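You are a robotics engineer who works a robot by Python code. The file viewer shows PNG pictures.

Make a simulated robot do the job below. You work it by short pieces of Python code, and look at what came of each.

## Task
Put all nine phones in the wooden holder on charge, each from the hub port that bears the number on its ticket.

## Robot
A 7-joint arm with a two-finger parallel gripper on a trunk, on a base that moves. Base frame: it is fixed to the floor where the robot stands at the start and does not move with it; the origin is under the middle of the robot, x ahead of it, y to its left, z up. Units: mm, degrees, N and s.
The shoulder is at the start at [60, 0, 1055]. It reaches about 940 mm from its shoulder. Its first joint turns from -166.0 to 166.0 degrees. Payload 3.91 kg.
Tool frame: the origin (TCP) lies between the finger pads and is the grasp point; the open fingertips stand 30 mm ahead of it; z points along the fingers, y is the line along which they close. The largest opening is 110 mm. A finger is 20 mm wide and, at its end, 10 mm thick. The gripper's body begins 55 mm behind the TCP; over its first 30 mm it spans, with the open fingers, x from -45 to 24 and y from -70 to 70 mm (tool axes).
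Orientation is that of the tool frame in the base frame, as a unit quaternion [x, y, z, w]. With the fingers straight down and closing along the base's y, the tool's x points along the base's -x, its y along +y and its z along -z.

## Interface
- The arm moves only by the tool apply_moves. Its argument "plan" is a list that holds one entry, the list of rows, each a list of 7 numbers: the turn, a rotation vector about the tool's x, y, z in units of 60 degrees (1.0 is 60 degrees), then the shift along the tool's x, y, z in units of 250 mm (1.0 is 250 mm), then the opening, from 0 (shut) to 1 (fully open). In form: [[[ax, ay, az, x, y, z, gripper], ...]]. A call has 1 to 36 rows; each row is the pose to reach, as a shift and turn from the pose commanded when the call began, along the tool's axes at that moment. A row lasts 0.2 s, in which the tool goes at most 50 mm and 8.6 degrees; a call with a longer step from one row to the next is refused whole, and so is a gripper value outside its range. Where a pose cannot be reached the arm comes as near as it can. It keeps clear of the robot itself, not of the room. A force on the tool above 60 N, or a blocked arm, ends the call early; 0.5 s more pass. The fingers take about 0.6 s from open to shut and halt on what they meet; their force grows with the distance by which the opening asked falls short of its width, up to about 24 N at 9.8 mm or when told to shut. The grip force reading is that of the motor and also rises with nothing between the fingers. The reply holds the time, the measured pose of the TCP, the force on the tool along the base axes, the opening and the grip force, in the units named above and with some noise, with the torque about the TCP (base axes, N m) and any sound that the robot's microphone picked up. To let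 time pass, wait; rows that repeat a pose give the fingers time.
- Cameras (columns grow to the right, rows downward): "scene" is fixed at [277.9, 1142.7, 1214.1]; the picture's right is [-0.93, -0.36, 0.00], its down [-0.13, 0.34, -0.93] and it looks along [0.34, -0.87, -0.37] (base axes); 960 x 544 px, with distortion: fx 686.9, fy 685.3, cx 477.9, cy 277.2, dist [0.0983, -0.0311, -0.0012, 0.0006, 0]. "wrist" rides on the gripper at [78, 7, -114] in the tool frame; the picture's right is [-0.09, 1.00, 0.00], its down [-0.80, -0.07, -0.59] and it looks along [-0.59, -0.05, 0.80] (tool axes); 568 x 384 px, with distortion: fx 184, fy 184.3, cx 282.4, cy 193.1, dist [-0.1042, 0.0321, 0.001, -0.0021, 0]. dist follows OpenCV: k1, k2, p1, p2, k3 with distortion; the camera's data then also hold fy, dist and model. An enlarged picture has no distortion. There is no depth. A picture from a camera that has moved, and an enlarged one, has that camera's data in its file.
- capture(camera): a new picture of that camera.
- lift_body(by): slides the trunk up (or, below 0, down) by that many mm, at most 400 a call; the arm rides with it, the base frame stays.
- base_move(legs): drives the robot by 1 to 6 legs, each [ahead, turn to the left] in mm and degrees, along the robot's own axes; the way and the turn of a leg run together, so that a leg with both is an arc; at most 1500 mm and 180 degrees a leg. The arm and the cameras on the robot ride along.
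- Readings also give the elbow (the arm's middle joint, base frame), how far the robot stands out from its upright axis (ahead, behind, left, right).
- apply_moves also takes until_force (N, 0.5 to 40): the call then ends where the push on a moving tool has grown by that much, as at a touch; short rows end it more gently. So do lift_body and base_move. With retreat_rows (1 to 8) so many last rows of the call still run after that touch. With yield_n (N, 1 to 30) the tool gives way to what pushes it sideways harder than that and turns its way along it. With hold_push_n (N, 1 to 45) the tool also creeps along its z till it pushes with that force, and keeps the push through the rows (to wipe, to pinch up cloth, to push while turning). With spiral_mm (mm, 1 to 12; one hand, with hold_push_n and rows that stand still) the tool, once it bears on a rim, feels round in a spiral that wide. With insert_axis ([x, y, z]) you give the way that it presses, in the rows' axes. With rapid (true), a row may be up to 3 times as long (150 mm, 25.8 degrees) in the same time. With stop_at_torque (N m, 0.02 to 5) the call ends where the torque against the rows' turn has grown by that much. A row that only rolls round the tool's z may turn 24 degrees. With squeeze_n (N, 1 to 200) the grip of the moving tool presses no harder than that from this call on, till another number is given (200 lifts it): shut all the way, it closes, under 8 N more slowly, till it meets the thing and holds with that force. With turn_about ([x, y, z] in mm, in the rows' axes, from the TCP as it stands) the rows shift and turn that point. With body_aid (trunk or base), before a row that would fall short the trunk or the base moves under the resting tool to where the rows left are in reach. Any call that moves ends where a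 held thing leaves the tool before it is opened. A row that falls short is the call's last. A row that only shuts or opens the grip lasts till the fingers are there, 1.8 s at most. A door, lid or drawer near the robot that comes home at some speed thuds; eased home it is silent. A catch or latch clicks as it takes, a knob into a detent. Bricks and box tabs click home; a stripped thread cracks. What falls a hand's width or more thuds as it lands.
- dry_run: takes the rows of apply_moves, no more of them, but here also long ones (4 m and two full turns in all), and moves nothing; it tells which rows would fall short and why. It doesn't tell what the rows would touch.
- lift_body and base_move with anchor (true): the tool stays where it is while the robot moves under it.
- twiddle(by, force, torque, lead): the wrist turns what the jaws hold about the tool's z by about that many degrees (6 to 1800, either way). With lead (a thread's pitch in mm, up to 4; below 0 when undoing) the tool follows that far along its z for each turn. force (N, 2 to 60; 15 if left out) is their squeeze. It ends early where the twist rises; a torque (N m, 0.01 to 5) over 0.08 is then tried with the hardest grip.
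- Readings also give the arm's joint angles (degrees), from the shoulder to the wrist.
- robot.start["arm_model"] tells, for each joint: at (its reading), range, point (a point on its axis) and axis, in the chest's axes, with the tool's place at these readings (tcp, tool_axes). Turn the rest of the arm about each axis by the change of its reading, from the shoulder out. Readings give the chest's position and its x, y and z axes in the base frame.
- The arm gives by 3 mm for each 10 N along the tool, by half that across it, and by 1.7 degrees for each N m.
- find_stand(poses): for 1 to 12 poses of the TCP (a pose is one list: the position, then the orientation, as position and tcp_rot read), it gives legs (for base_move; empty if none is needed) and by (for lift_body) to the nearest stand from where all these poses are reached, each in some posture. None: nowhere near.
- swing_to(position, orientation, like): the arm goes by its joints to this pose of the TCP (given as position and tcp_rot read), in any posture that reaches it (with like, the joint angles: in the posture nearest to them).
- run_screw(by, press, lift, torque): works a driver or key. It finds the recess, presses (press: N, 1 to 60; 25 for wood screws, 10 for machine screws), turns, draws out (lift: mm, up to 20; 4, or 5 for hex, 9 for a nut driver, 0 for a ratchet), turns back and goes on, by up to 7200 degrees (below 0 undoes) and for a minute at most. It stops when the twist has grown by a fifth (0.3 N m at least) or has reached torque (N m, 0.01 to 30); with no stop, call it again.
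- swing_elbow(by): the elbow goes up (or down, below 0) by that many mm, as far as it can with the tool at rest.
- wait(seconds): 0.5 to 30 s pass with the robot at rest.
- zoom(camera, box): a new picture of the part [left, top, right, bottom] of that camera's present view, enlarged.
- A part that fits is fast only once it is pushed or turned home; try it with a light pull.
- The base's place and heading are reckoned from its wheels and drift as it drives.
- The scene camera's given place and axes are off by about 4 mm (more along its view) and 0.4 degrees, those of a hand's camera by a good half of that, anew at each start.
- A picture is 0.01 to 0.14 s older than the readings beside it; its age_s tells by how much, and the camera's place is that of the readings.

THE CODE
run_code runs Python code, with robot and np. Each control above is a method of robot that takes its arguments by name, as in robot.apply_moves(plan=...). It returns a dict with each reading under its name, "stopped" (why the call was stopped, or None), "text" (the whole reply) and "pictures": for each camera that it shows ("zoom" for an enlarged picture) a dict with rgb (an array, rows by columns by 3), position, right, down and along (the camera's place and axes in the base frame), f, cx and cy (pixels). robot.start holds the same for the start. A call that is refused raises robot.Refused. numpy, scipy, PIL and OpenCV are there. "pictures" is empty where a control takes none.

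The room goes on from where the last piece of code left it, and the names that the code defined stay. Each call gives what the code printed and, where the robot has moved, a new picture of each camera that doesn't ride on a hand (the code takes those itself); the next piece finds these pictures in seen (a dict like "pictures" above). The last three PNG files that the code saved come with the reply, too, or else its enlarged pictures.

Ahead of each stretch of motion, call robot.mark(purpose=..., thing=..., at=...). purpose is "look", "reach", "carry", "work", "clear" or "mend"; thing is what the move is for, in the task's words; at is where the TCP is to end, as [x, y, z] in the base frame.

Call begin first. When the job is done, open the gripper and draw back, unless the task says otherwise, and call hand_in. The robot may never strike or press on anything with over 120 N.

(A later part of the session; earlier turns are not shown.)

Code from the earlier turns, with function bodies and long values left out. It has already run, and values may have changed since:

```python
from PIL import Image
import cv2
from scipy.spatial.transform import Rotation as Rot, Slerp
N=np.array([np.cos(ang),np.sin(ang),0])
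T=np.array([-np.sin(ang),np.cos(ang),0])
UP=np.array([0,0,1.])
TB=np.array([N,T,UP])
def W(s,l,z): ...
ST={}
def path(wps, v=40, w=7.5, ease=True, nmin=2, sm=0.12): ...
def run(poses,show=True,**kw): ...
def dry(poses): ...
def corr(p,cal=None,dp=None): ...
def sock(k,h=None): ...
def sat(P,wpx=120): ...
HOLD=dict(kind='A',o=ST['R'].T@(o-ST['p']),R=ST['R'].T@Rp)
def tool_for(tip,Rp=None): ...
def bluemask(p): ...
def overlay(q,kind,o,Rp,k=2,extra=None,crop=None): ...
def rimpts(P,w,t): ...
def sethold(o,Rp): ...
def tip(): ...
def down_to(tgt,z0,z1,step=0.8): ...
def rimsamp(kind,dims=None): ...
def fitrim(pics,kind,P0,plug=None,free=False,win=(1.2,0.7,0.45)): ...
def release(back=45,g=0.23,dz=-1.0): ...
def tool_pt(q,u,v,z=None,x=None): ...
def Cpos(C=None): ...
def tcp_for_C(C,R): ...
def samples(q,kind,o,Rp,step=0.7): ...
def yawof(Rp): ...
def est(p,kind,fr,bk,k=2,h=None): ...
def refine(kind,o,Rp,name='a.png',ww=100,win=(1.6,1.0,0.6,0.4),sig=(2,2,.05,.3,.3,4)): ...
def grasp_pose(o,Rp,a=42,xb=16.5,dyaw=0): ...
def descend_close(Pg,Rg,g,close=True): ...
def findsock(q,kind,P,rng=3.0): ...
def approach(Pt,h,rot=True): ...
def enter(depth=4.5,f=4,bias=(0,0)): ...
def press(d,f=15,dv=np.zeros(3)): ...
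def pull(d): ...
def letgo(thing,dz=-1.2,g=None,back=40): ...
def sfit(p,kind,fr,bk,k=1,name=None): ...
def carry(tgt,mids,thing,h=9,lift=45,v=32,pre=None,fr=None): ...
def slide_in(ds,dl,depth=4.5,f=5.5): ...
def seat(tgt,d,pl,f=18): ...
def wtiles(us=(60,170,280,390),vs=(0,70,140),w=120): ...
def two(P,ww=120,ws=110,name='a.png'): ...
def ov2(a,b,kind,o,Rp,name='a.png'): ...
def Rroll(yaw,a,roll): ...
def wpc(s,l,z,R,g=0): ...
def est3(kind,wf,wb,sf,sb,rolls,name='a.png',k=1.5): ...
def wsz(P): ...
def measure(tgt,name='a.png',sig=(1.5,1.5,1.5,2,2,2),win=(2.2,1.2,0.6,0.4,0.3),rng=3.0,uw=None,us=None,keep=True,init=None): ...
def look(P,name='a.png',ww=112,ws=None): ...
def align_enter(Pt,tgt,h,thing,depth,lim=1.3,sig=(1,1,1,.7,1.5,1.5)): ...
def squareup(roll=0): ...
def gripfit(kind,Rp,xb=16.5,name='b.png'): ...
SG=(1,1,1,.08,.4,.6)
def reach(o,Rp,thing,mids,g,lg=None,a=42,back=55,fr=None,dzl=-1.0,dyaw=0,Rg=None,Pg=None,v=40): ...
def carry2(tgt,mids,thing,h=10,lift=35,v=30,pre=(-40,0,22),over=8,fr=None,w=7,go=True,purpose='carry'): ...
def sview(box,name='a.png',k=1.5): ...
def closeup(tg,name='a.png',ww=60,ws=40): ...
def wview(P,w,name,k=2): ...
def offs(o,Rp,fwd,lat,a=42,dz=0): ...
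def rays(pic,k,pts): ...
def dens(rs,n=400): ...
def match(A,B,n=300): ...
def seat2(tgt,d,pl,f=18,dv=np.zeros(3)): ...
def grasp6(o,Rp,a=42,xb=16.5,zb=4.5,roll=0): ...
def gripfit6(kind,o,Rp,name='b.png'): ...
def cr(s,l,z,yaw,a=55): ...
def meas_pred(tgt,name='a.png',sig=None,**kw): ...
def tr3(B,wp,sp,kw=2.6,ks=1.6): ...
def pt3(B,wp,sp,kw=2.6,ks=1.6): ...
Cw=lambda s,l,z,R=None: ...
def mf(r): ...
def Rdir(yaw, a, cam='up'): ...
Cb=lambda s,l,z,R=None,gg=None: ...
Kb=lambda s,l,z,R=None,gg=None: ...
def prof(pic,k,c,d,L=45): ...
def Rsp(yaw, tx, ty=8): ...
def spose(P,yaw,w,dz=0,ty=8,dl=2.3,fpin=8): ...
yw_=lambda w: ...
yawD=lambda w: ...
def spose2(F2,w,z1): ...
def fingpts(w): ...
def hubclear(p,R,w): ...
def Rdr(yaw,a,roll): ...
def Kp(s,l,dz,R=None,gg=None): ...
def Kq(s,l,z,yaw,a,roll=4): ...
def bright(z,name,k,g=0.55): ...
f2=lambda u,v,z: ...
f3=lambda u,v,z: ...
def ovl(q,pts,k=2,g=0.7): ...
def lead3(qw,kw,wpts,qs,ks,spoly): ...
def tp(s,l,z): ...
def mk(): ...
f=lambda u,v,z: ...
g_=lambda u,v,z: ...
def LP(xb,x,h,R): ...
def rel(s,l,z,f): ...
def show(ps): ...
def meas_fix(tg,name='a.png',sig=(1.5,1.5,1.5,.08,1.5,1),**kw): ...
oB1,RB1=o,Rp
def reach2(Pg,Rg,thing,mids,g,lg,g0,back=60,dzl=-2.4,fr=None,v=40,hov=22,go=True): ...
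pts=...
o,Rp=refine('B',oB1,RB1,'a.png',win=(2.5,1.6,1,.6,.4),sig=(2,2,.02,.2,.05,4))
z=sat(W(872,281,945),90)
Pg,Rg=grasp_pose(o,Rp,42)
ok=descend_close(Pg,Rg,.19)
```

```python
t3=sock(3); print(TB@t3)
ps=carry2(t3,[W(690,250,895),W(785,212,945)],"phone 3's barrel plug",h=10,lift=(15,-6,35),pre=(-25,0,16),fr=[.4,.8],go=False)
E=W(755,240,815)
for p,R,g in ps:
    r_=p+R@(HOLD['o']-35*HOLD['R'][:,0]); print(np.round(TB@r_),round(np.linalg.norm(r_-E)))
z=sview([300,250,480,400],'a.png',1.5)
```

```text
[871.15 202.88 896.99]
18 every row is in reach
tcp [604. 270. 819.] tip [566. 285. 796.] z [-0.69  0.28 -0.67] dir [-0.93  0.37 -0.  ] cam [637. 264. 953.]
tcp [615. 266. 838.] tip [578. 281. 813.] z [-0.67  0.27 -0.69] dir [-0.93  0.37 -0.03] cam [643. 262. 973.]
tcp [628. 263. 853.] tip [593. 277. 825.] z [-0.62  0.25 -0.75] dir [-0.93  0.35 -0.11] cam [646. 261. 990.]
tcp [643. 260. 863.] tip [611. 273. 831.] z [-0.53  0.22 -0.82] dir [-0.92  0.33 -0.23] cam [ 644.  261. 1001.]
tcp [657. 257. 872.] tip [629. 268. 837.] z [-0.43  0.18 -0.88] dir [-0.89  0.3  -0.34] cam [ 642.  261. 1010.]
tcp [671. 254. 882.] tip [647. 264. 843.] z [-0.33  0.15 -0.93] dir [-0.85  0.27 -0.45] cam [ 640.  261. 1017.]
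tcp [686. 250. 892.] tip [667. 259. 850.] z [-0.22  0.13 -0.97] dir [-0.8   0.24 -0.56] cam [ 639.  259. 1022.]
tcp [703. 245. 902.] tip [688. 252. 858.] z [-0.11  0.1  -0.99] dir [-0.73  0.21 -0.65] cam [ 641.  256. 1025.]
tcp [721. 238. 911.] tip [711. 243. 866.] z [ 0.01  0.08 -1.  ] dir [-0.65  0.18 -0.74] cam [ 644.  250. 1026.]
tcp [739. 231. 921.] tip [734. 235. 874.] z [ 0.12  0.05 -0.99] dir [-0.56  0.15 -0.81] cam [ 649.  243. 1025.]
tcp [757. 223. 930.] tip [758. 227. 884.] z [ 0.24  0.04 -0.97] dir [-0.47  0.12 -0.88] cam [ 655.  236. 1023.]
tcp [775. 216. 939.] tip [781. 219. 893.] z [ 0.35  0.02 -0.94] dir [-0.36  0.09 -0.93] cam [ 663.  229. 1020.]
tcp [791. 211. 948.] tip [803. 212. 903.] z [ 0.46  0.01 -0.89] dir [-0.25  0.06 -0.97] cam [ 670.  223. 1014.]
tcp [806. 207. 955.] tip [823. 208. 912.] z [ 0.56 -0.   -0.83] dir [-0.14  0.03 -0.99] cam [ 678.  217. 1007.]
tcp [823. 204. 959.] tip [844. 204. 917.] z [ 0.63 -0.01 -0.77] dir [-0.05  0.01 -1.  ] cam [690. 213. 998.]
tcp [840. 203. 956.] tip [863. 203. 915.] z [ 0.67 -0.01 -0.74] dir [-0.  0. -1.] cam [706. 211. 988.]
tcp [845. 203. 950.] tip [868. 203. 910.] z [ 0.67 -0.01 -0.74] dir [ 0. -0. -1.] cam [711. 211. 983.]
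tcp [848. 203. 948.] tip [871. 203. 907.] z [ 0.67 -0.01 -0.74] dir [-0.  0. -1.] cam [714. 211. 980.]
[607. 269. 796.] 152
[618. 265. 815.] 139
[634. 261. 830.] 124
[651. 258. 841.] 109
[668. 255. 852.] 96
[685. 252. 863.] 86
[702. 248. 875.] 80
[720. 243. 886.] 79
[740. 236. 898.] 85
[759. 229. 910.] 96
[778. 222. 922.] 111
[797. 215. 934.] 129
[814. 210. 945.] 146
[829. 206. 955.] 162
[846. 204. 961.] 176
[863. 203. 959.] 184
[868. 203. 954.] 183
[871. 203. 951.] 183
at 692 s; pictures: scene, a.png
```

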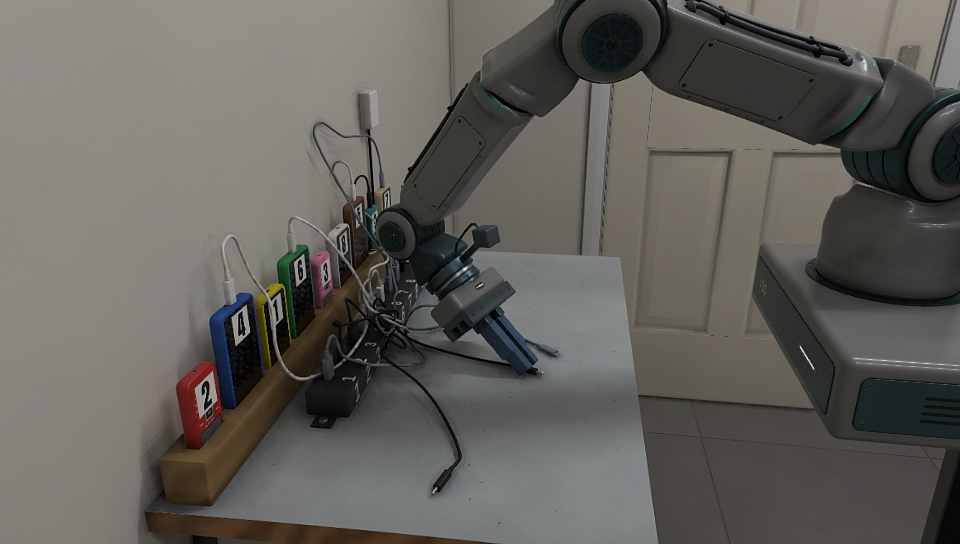

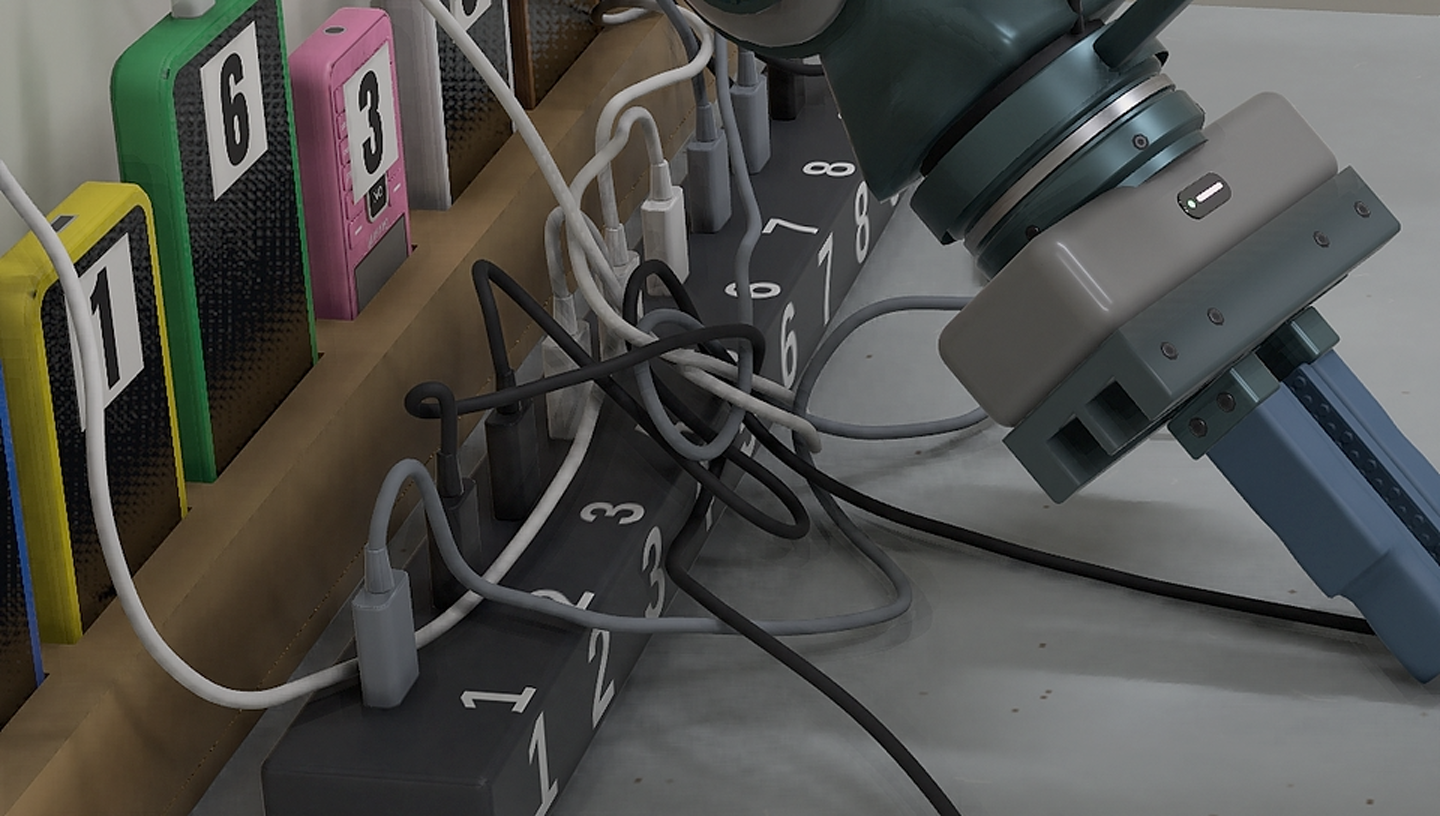

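```python
Pi,Ri=tool_for(t3+10*UP); p0,R0_=ST['p'].copy(),ST['R'].copy(); sl=Slerp([0,1],Rot.from_matrix([R0_,Ri]))
ps=path([(p0+12*N-5*T+38*UP,R0_,0),(W(665,250,905),sl(.32).as_matrix(),0),(W(740,222,952),sl(.68).as_matrix(),0),(W(795,205,962),Ri,0)],v=30,w=7)
show(ps[::3]); d=dry(ps)
robot.mark(purpose='carry',thing="phone 3's barrel plug",at=(Pi-10*UP).tolist())
if d['text'].startswith('every'):
    r=run(ps)
z=sview([270,200,470,390],'a.png',1.5)
bright(ST['w'],'b.png',2,0.8)
```

```text
tip [565. 286. 797.] rel [606. 269. 797.] wrist [745. 213. 957.] blk [669. 244. 823.] palm [631. 188. 839.] [680. 310. 839.]
tip [604. 272. 841.] rel [644. 257. 851.] wrist [ 745.  215. 1041.] blk [700. 236. 892.] palm [662. 179. 902.] [705. 304. 907.]
tip [656. 254. 870.] rel [692. 244. 894.] wrist [ 723.  220. 1110.] blk [731. 229. 954.] palm [695. 170. 954.] [727. 297. 964.]
tip [719. 233. 895.] rel [744. 226. 931.] wrist [ 700.  217. 1145.] blk [ 761.  218. 1001.] palm [731. 156. 994.] [ 751.  286. 1004.]
tip [777. 216. 911.] rel [789. 213. 954.] wrist [ 673.  212. 1140.] blk [ 781.  210. 1026.] palm [ 758.  146. 1014.] [ 766.  278. 1019.]
tip [818. 205. 921.] rel [818. 205. 965.] wrist [ 658.  206. 1115.] blk [ 792.  205. 1033.] palm [ 776.  139. 1019.] [ 776.  271. 1019.]
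every row is in reach
stop: None | tcp [794.81 204.46 960.65] | F [-0.43 -0.52 -0.5 ] | gw 7.1 23.8 | q [  5.  33.   8. 108.  53.  -5. -55.] | t 695.3
   > joints allow a turn about the tool's z of: [310.0, -310.0]
at 695 s; pictures: scene, a.png, b.png
```

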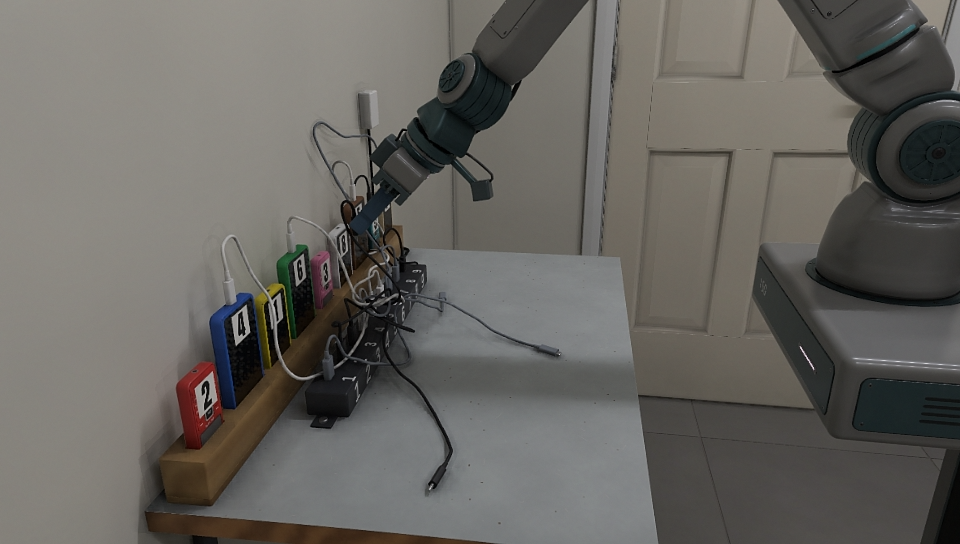

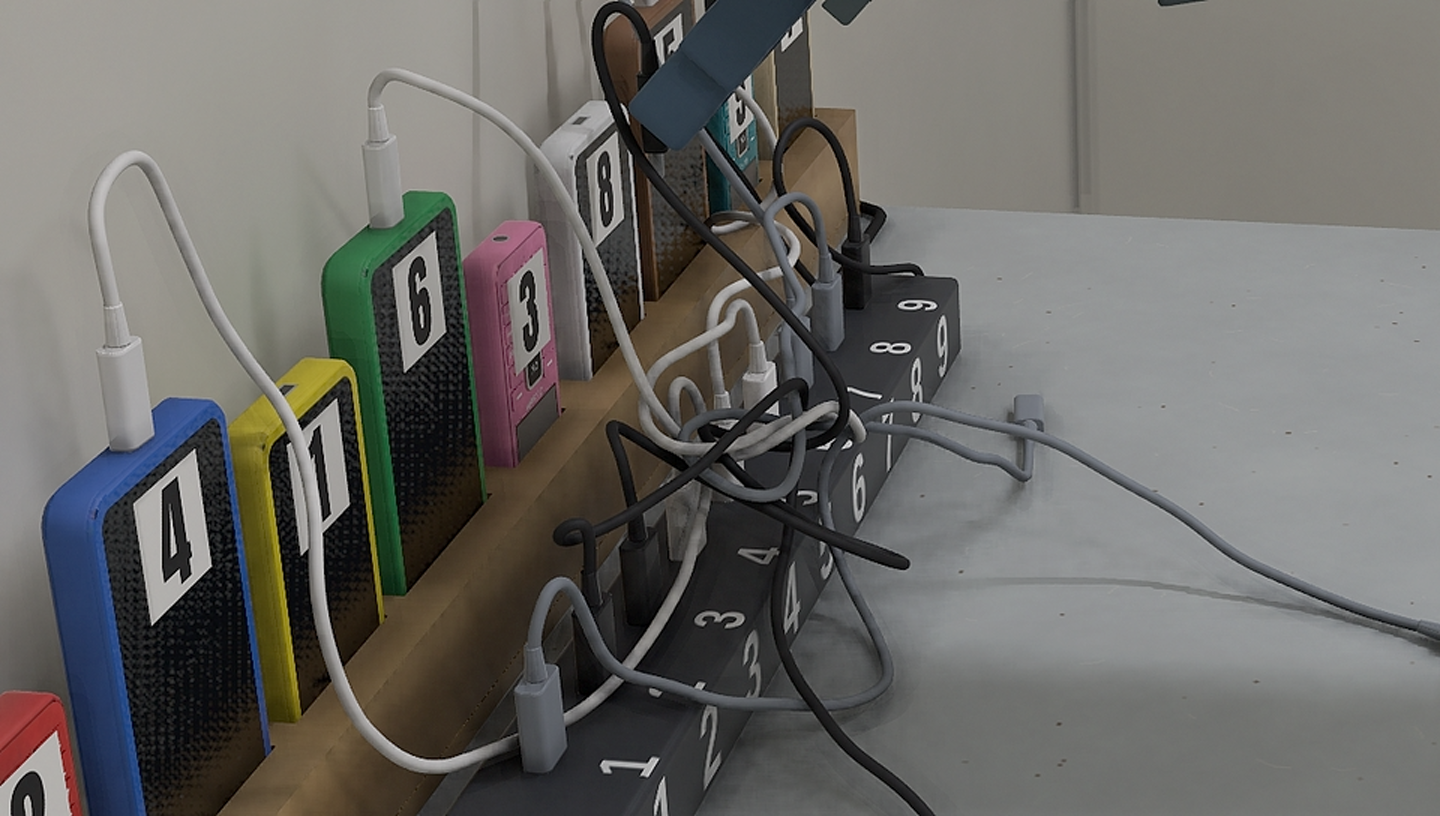

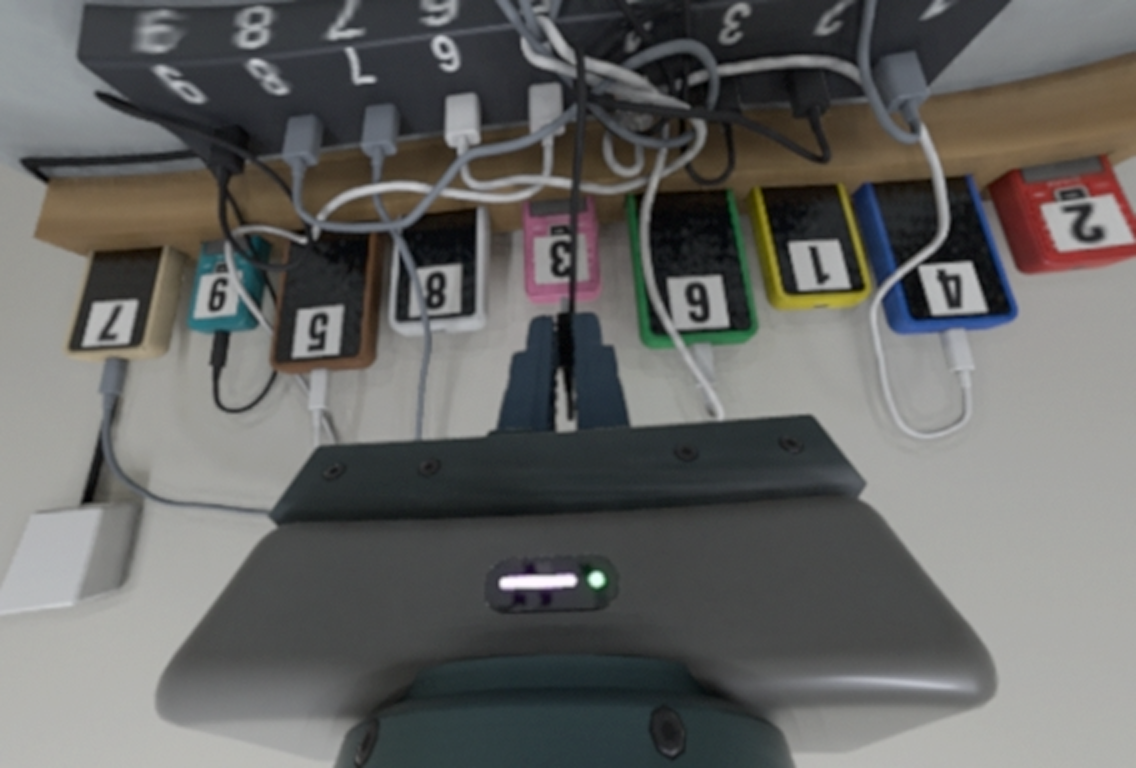

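```python
a=wview(tip()+8*UP,130,'a.png',2); b=sat(tip()+15*UP,110); bright(b,'b.png',1.3,0.6)
```

```text
at 696 s; pictures: a.png, b.png
```

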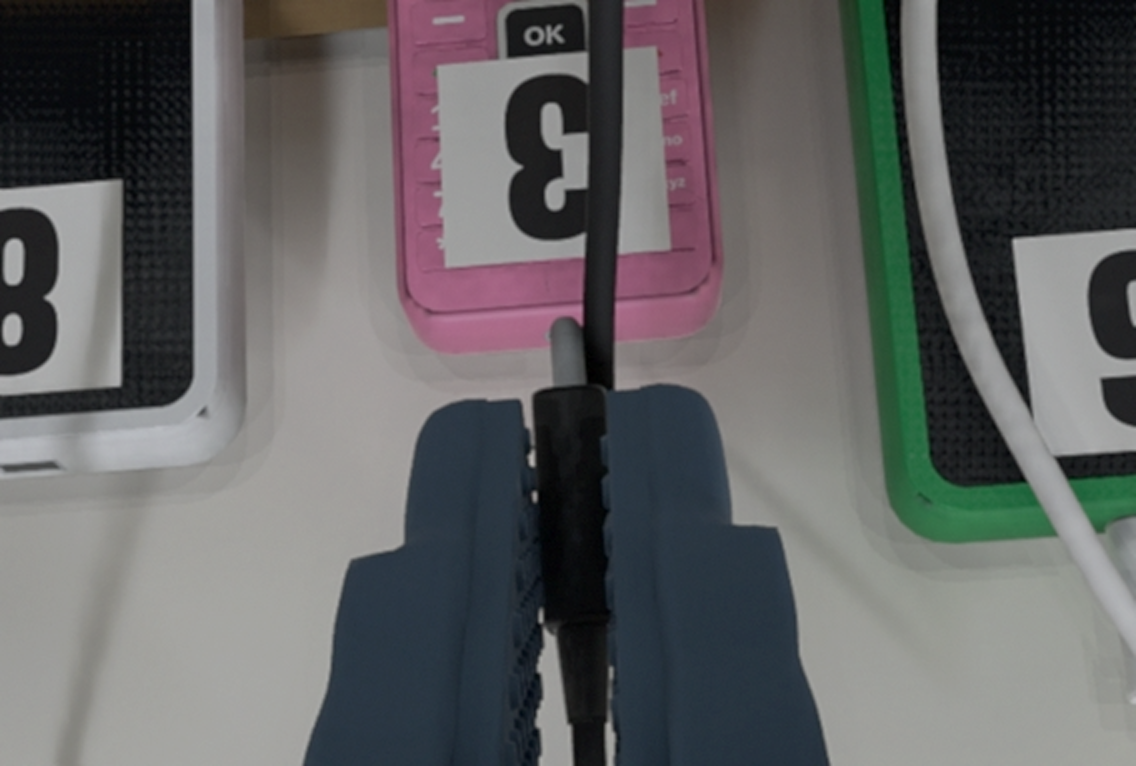

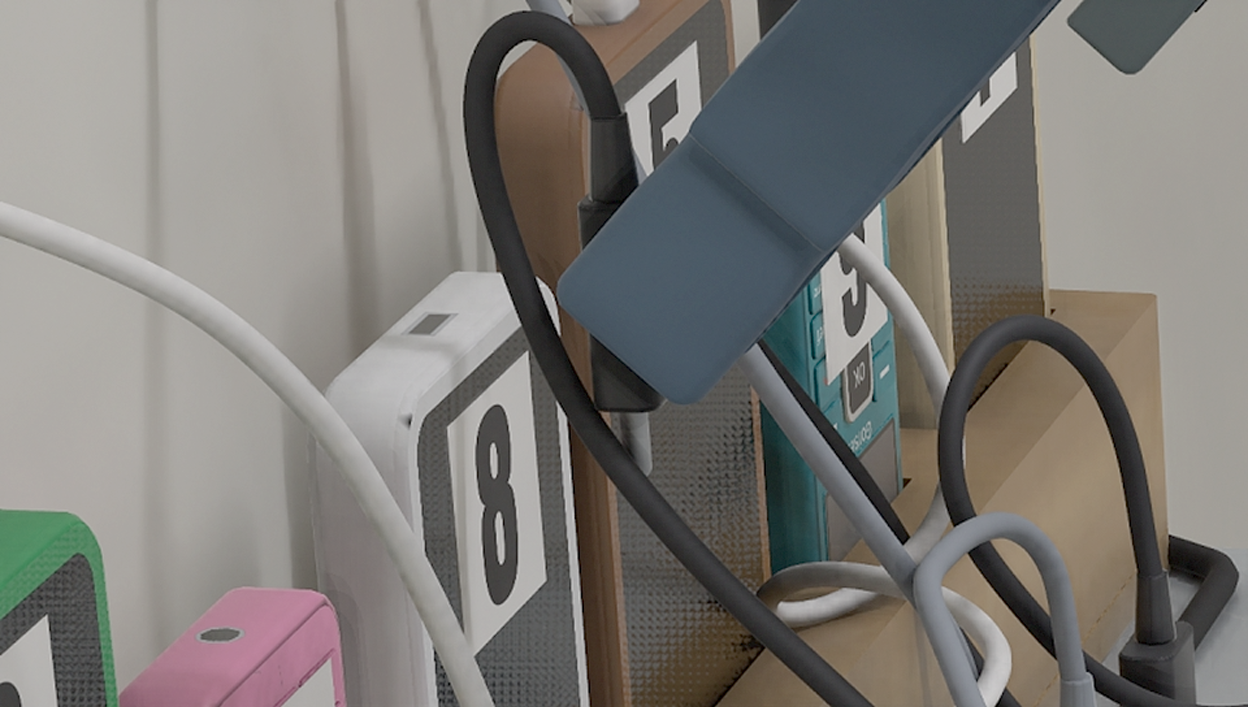

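```python
robot.mark(purpose='mend',thing="lead under phone 3's barrel plug",at=W(810,202,962).tolist())
Rr=Ri@Rot.from_euler('z',-52,degrees=True).as_matrix()
r=run(path([(W(810,202,962),Rr,0)],v=10,w=8))
a=wview(tip()+8*UP,130,'a.png',2); b=sat(tip()+15*UP,150); bright(b,'b.png',1.3,0.6)
```

```text
stop: None | tcp [809.37 201.82 961.45] | F [-0.11 -0.49  0.3 ] | gw 7.1 23.8 | q [  0.  34.   0. 105.  27.  -1. -79.] | t 697.9
   > joints allow a turn about the tool's z of: [360.0, -210.0]
at 698 s; pictures: scene, a.png, b.png
```

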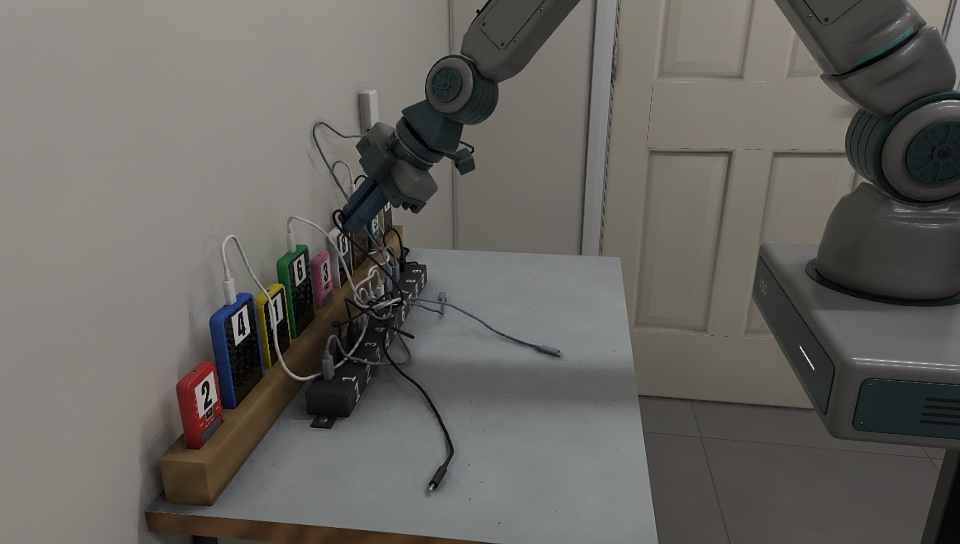

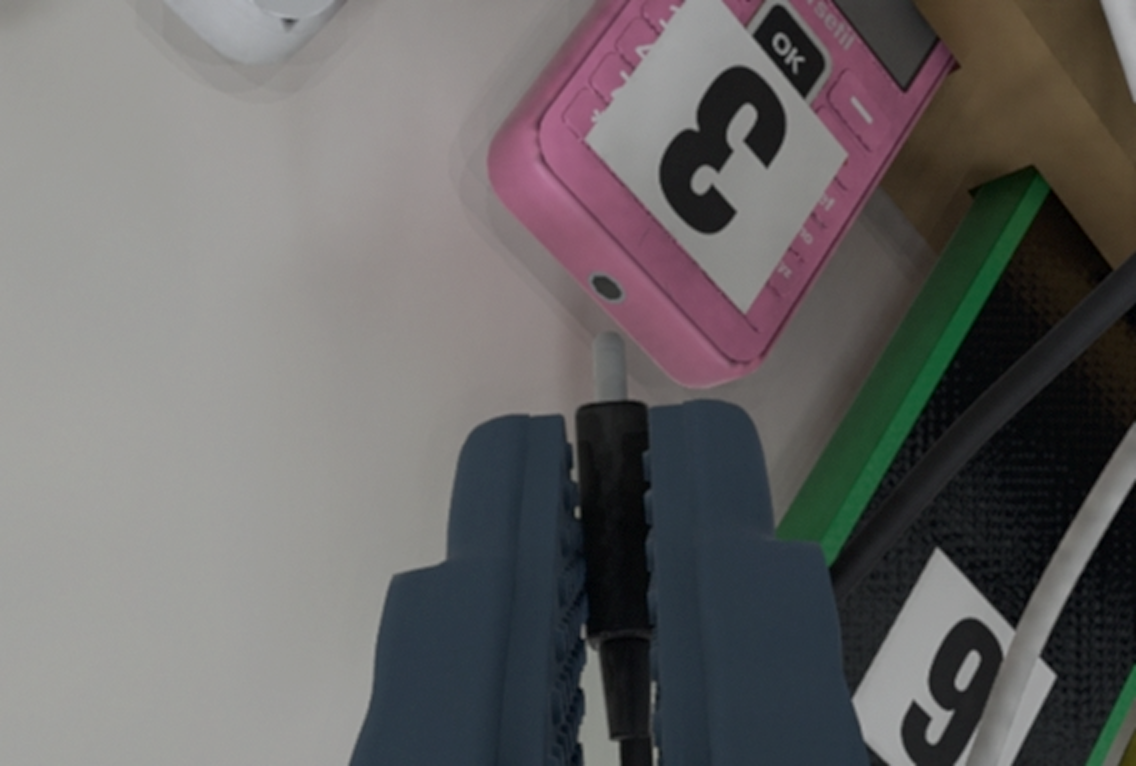

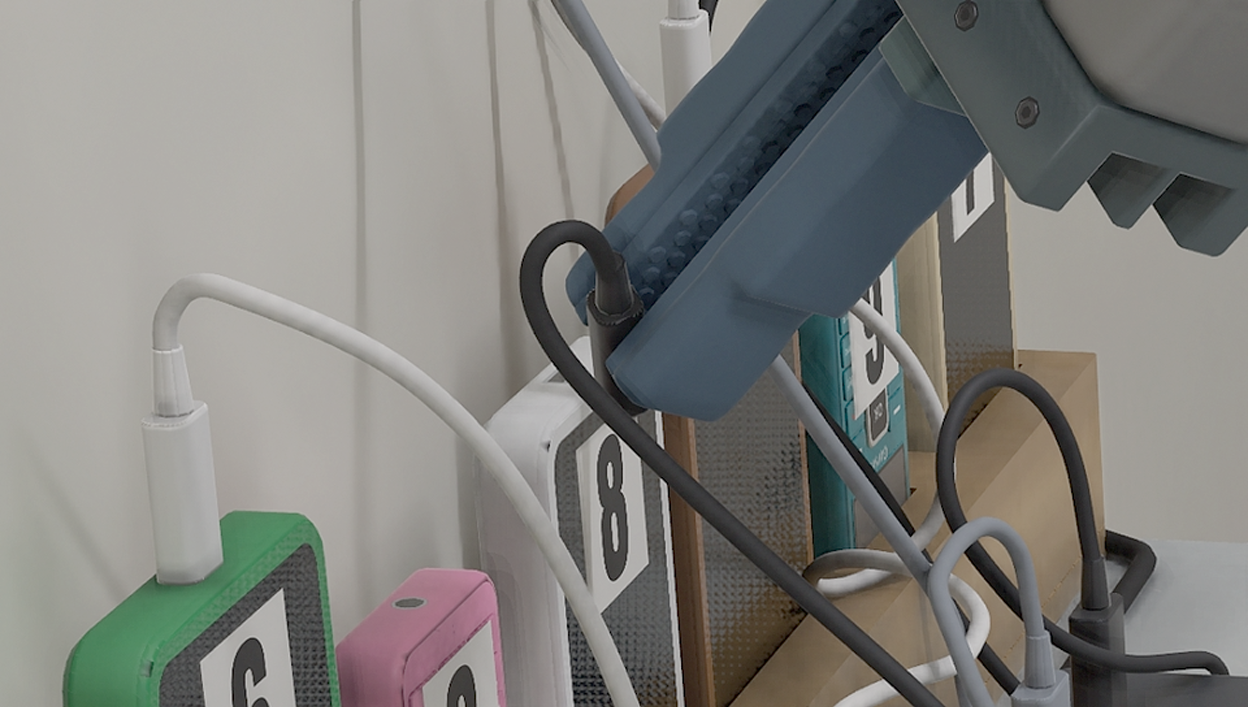

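```python
def Rp_(pit,roll): return Rot.from_rotvec(np.radians(-pit)*T).as_matrix()@Ri@Rot.from_euler('z',roll,degrees=True).as_matrix()
print(TB@Rp_(30,0)[:,2])
ps=path([(W(822,200,958),Rp_(30,-48),0),(W(833,202,954),Rp_(30,0),0)],v=8,w=8)
show(ps); d=dry(ps)
if d['text'].startswith('every') and (TB@Rp_(30,0)[:,2])[2]>-0.5:
    r=run(ps,until_force=2.5)
a=wview(tip()+8*UP,130,'a.png',2); b=sat(tip()+15*UP,150); bright(b,'b.png',1.3,0.6)
```

```text
[ 0.95 -0.01 -0.31]
tip [838. 194. 924.] rel [828. 217. 960.] wrist [ 666.  203. 1106.] blk [ 792.  237. 1020.] palm [ 819.  180. 1047.] [746. 262. 974.]
tip [845. 194. 927.] rel [831. 216. 962.] wrist [ 653.  202. 1089.] blk [ 788.  236. 1017.] palm [ 812.  178. 1047.] [748. 262. 967.]
tip [852. 193. 930.] rel [834. 216. 963.] wrist [ 641.  201. 1066.] blk [ 785.  235. 1013.] palm [ 804.  177. 1044.] [751. 262. 958.]
tip [858. 193. 934.] rel [837. 215. 965.] wrist [ 633.  201. 1043.] blk [ 782.  234. 1008.] palm [ 796.  175. 1041.] [756. 262. 951.]
tip [862. 193. 936.] rel [839. 214. 966.] wrist [ 629.  201. 1027.] blk [ 781.  232. 1006.] palm [ 792.  171. 1036.] [761. 264. 948.]
tip [865. 194. 935.] rel [841. 213. 967.] wrist [ 629.  202. 1021.] blk [ 783.  229. 1008.] palm [ 790.  165. 1032.] [765. 267. 952.]
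tip [866. 196. 934.] rel [843. 211. 968.] wrist [ 631.  202. 1020.] blk [ 786.  225. 1010.] palm [ 790.  157. 1026.] [770. 270. 960.]
tip [868. 197. 933.] rel [845. 209. 969.] wrist [ 633.  202. 1020.] blk [ 788.  220. 1012.] palm [ 790.  151. 1020.] [774. 271. 968.]
tip [870. 199. 932.] rel [847. 207. 969.] wrist [ 634.  203. 1019.] blk [ 790.  215. 1013.] palm [ 790.  145. 1012.] [779. 272. 976.]
tip [871. 200. 931.] rel [849. 205. 969.] wrist [ 636.  203. 1018.] blk [ 792.  209. 1014.] palm [ 789.  141. 1005.] [783. 271. 984.]
tip [873. 202. 931.] rel [851. 203. 969.] wrist [ 637.  203. 1018.] blk [ 794.  204. 1014.] palm [788. 138. 997.] [787. 269. 991.]
tip [873. 202. 930.] rel [851. 202. 968.] wrist [ 638.  203. 1018.] blk [ 795.  202. 1014.] palm [788. 136. 994.] [789. 268. 994.]
every row is in reach
stop: None | tcp [832.66 201.87 953.53] | F [-0.47 -0.71 -0.2 ] | gw 7.1 24.3 | q [ 35.  54.  46. 112.   9. -49. -41.] | t 700.8
   > joints allow a turn about the tool's z of: [300.0, -300.0]
at 701 s; pictures: scene, a.png, b.png
```

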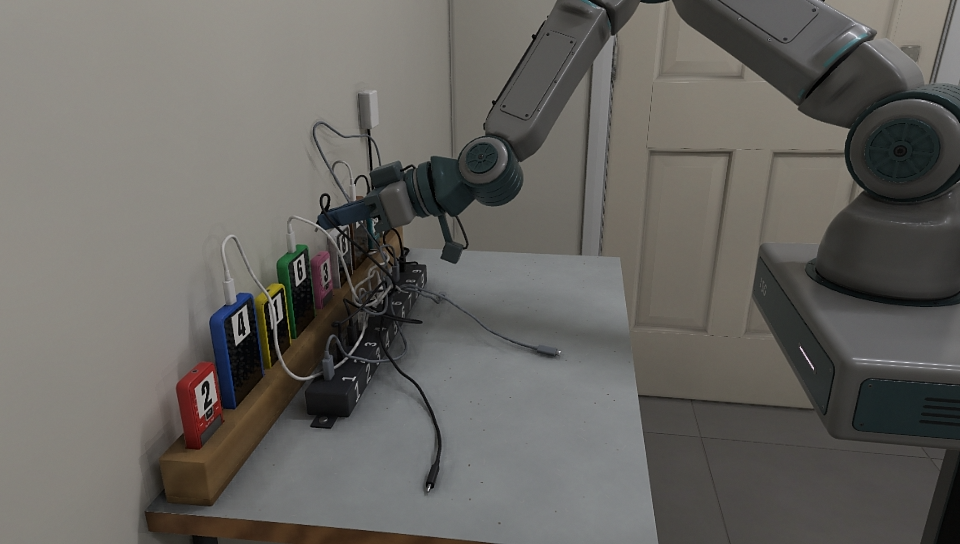

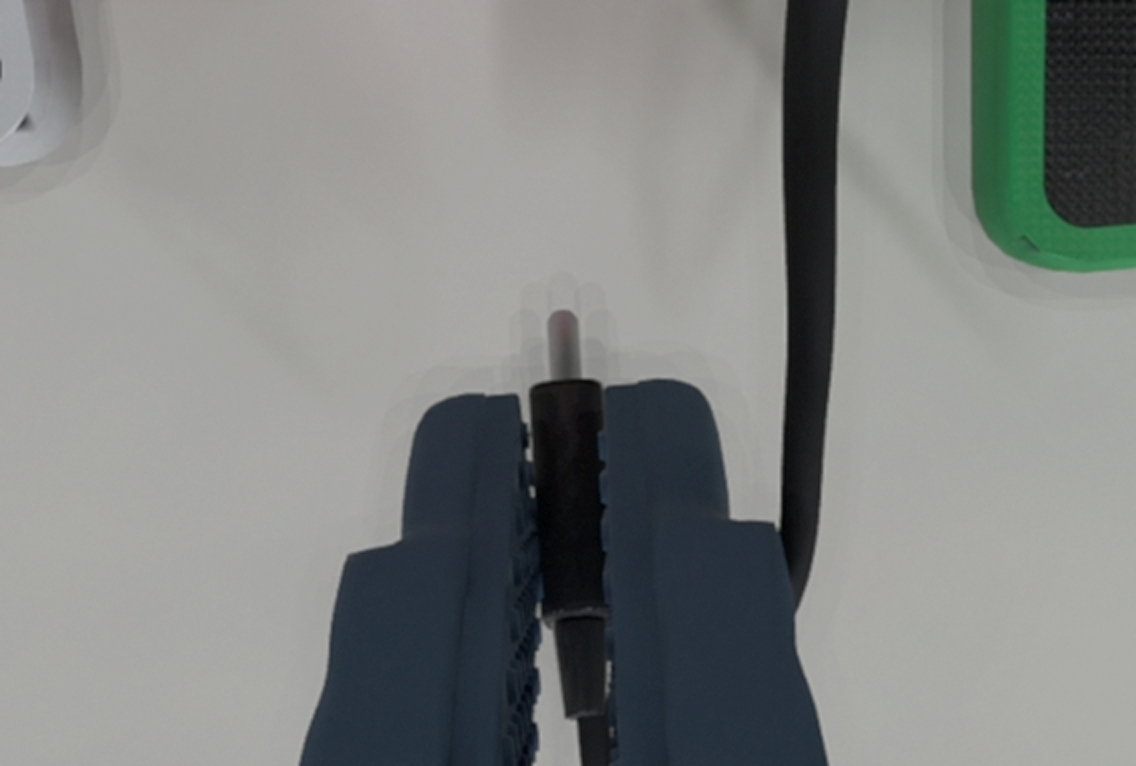

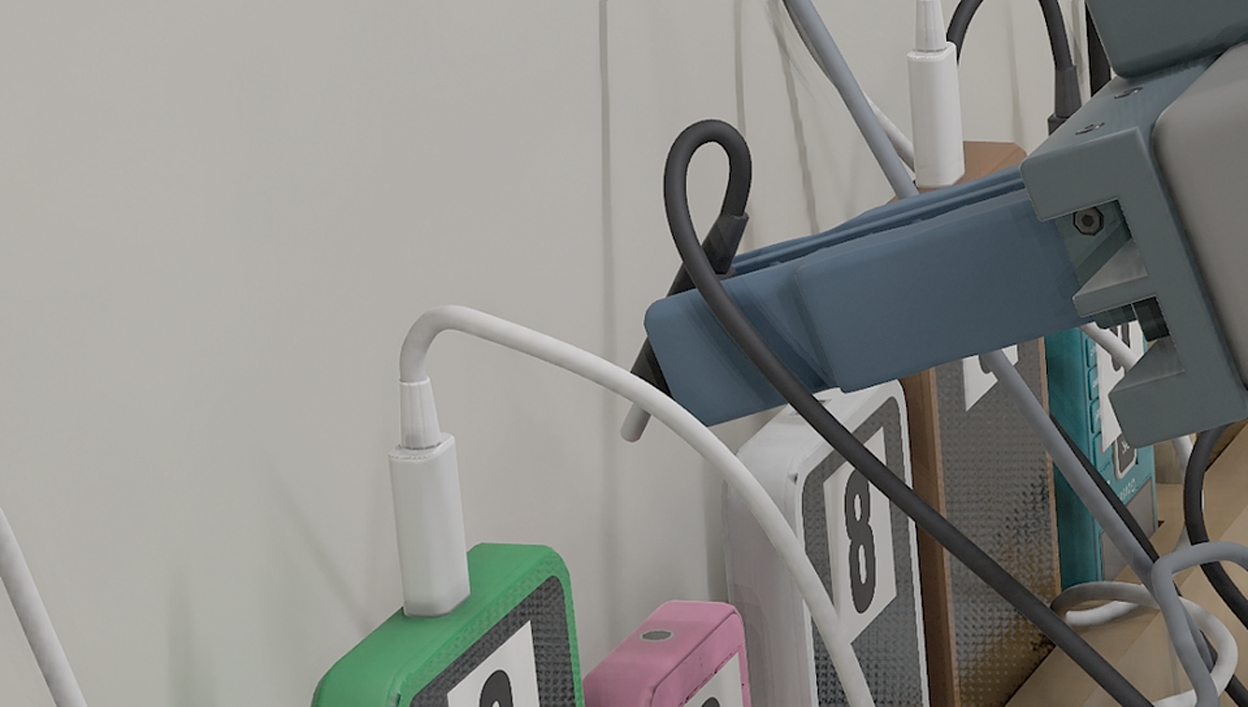

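```python
robot.mark(purpose='carry',thing="phone 3's barrel plug",at=(Pi-10*UP).tolist())
ps=path([(Pi+5*UP-1*N,Ri,0),(Pi,Ri,0)],v=5,w=7)
r=run(ps,until_force=2.5)
Pt=measure(t3,'a.png',sig=(1.5,1.5,1.5,.08,1.5,1))
z=sview([270,200,470,390],'b.png',1.5)
```

```text
stop: None | tcp [847.91 204.72 948.4 ] | F [-1.01 -0.38 -0.6 ] | gw 7.1 23.5 | q [-11.  41. -15.  96.  79.   8. -73.] | t 703.1
   > joints allow a turn about the tool's z of: [250.0, -250.0]
fit [ 0.18 -0.21  0.7  -0.   -0.62  0.24] [56, 81] | sock [870.68 203.63 897.29] shift [-0.47  0.74  0.3 ] cam [ 0.16 -0.05  0.29] scores 32 20
tip-socket [-0.46  1.45 10.49] ang [-0.09  0.75 -0.17]
at 703 s; pictures: scene, a.png, b.png
```

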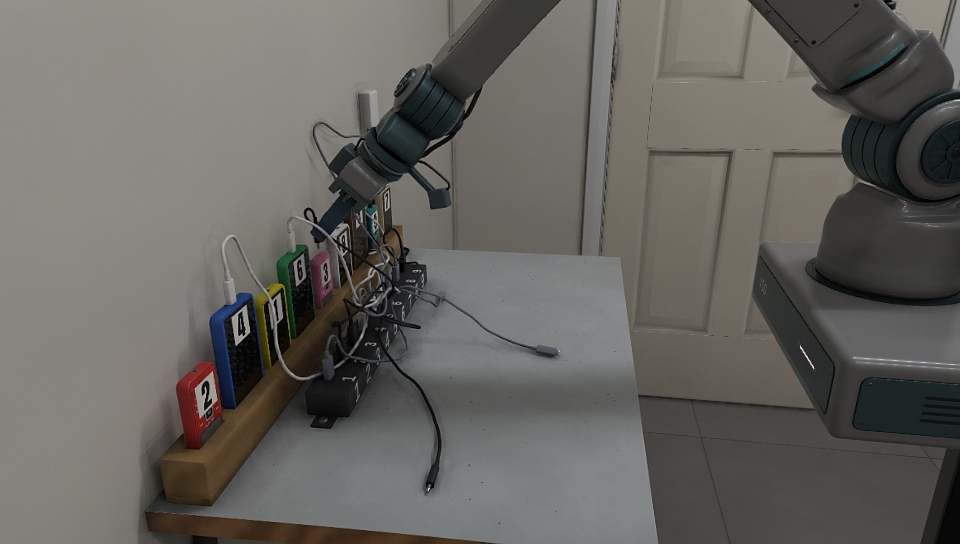

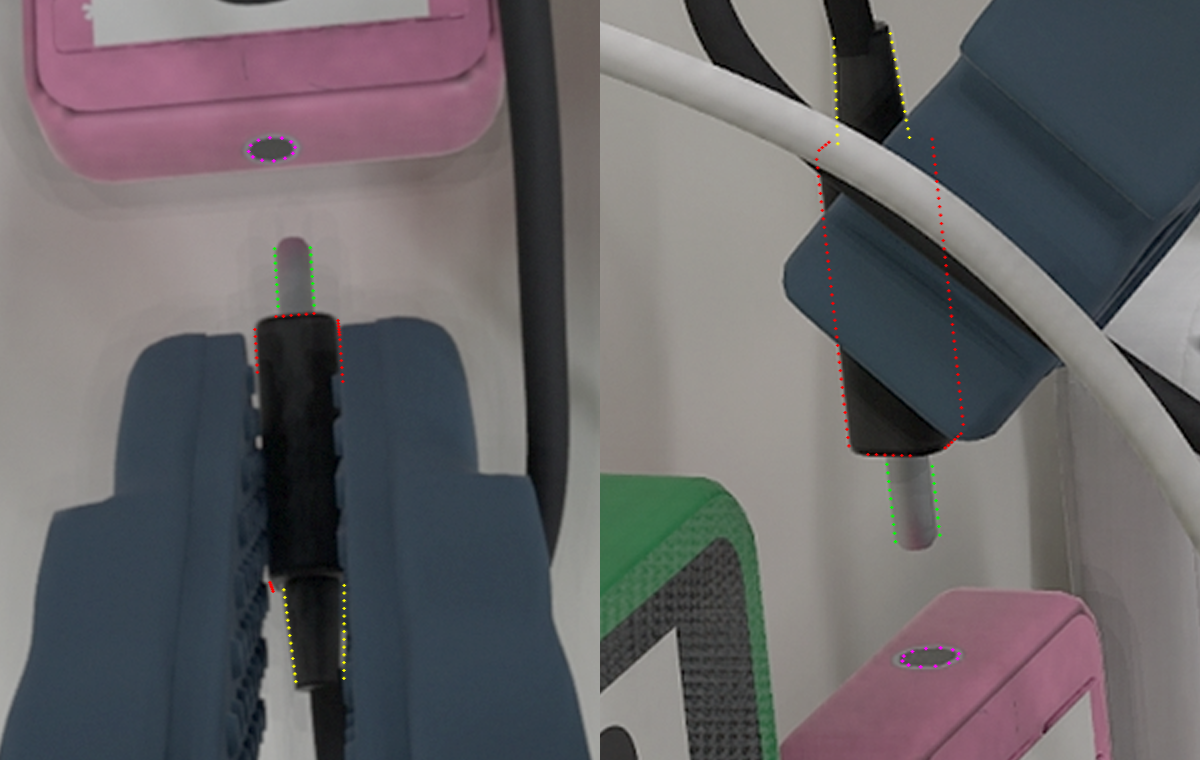

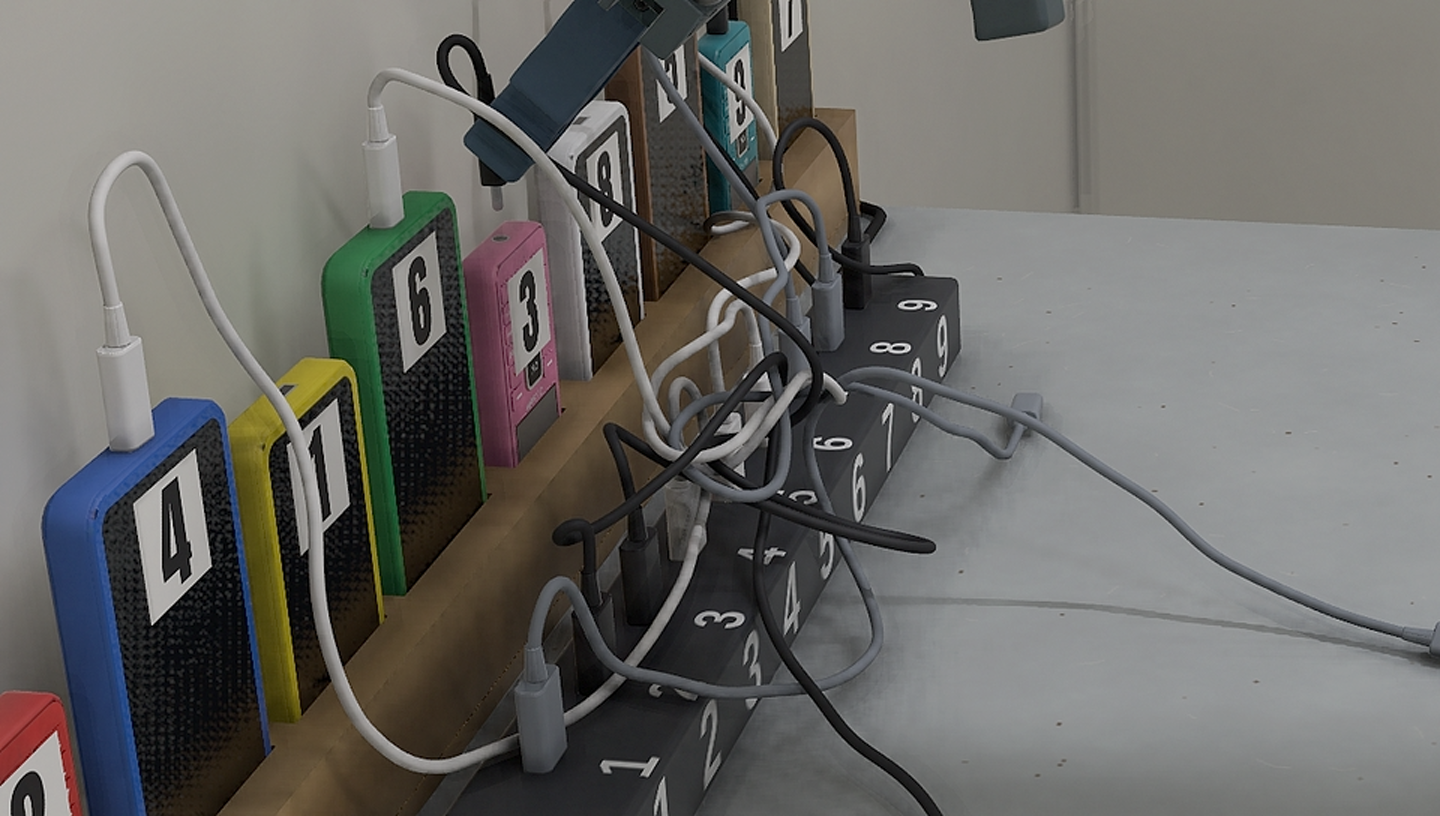

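```python
Pt=align_enter(Pt,t3,5,"phone 3's barrel plug",6.0,sig=SG)
```

```text
stop: None | tcp [848.89 202.41 942.76] | F [ 0.14  0.17 -0.8 ] | gw 7.1 23.4 | q [ -8.  41. -11.  97.  92.   6. -88.] | t 704.4
   > joints allow a turn about the tool's z of: [330.0, -330.0]
fit [-0.28  0.05  0.81 -0.    0.01  0.02] [56, 85] | sock [871.6  202.49 896.8 ] shift [ 0.45 -0.4  -0.19] cam [ 0.29 -0.11  0.59] scores 26 18
tip-socket [-0.55  0.31  6.21] ang [-0.11 -0.01  0.16]
stop: stopped in row 13: the force on the tool changed by as much as was asked; the commanded pose now lies on the row's line, as far along as the tool got | tcp [849.28 200.84 934.29] | F [-0.25 -1.07  0.8 ] | gw 7.1 24.3 | q [-10.  42. -13.  97. 101.   7. -95.] | t 707.8
   > joints allow a turn about the tool's z of: [330.0, -90.0]
   > stopped in row 13: the force on the tool changed by as much as was asked; the commanded pose now lies on the row's line, as far along as the tool got
moved [ 0.39 -1.57 -8.46] h was 6.207275821532221
at 708 s; pictures: scene, a.png, b.png
```

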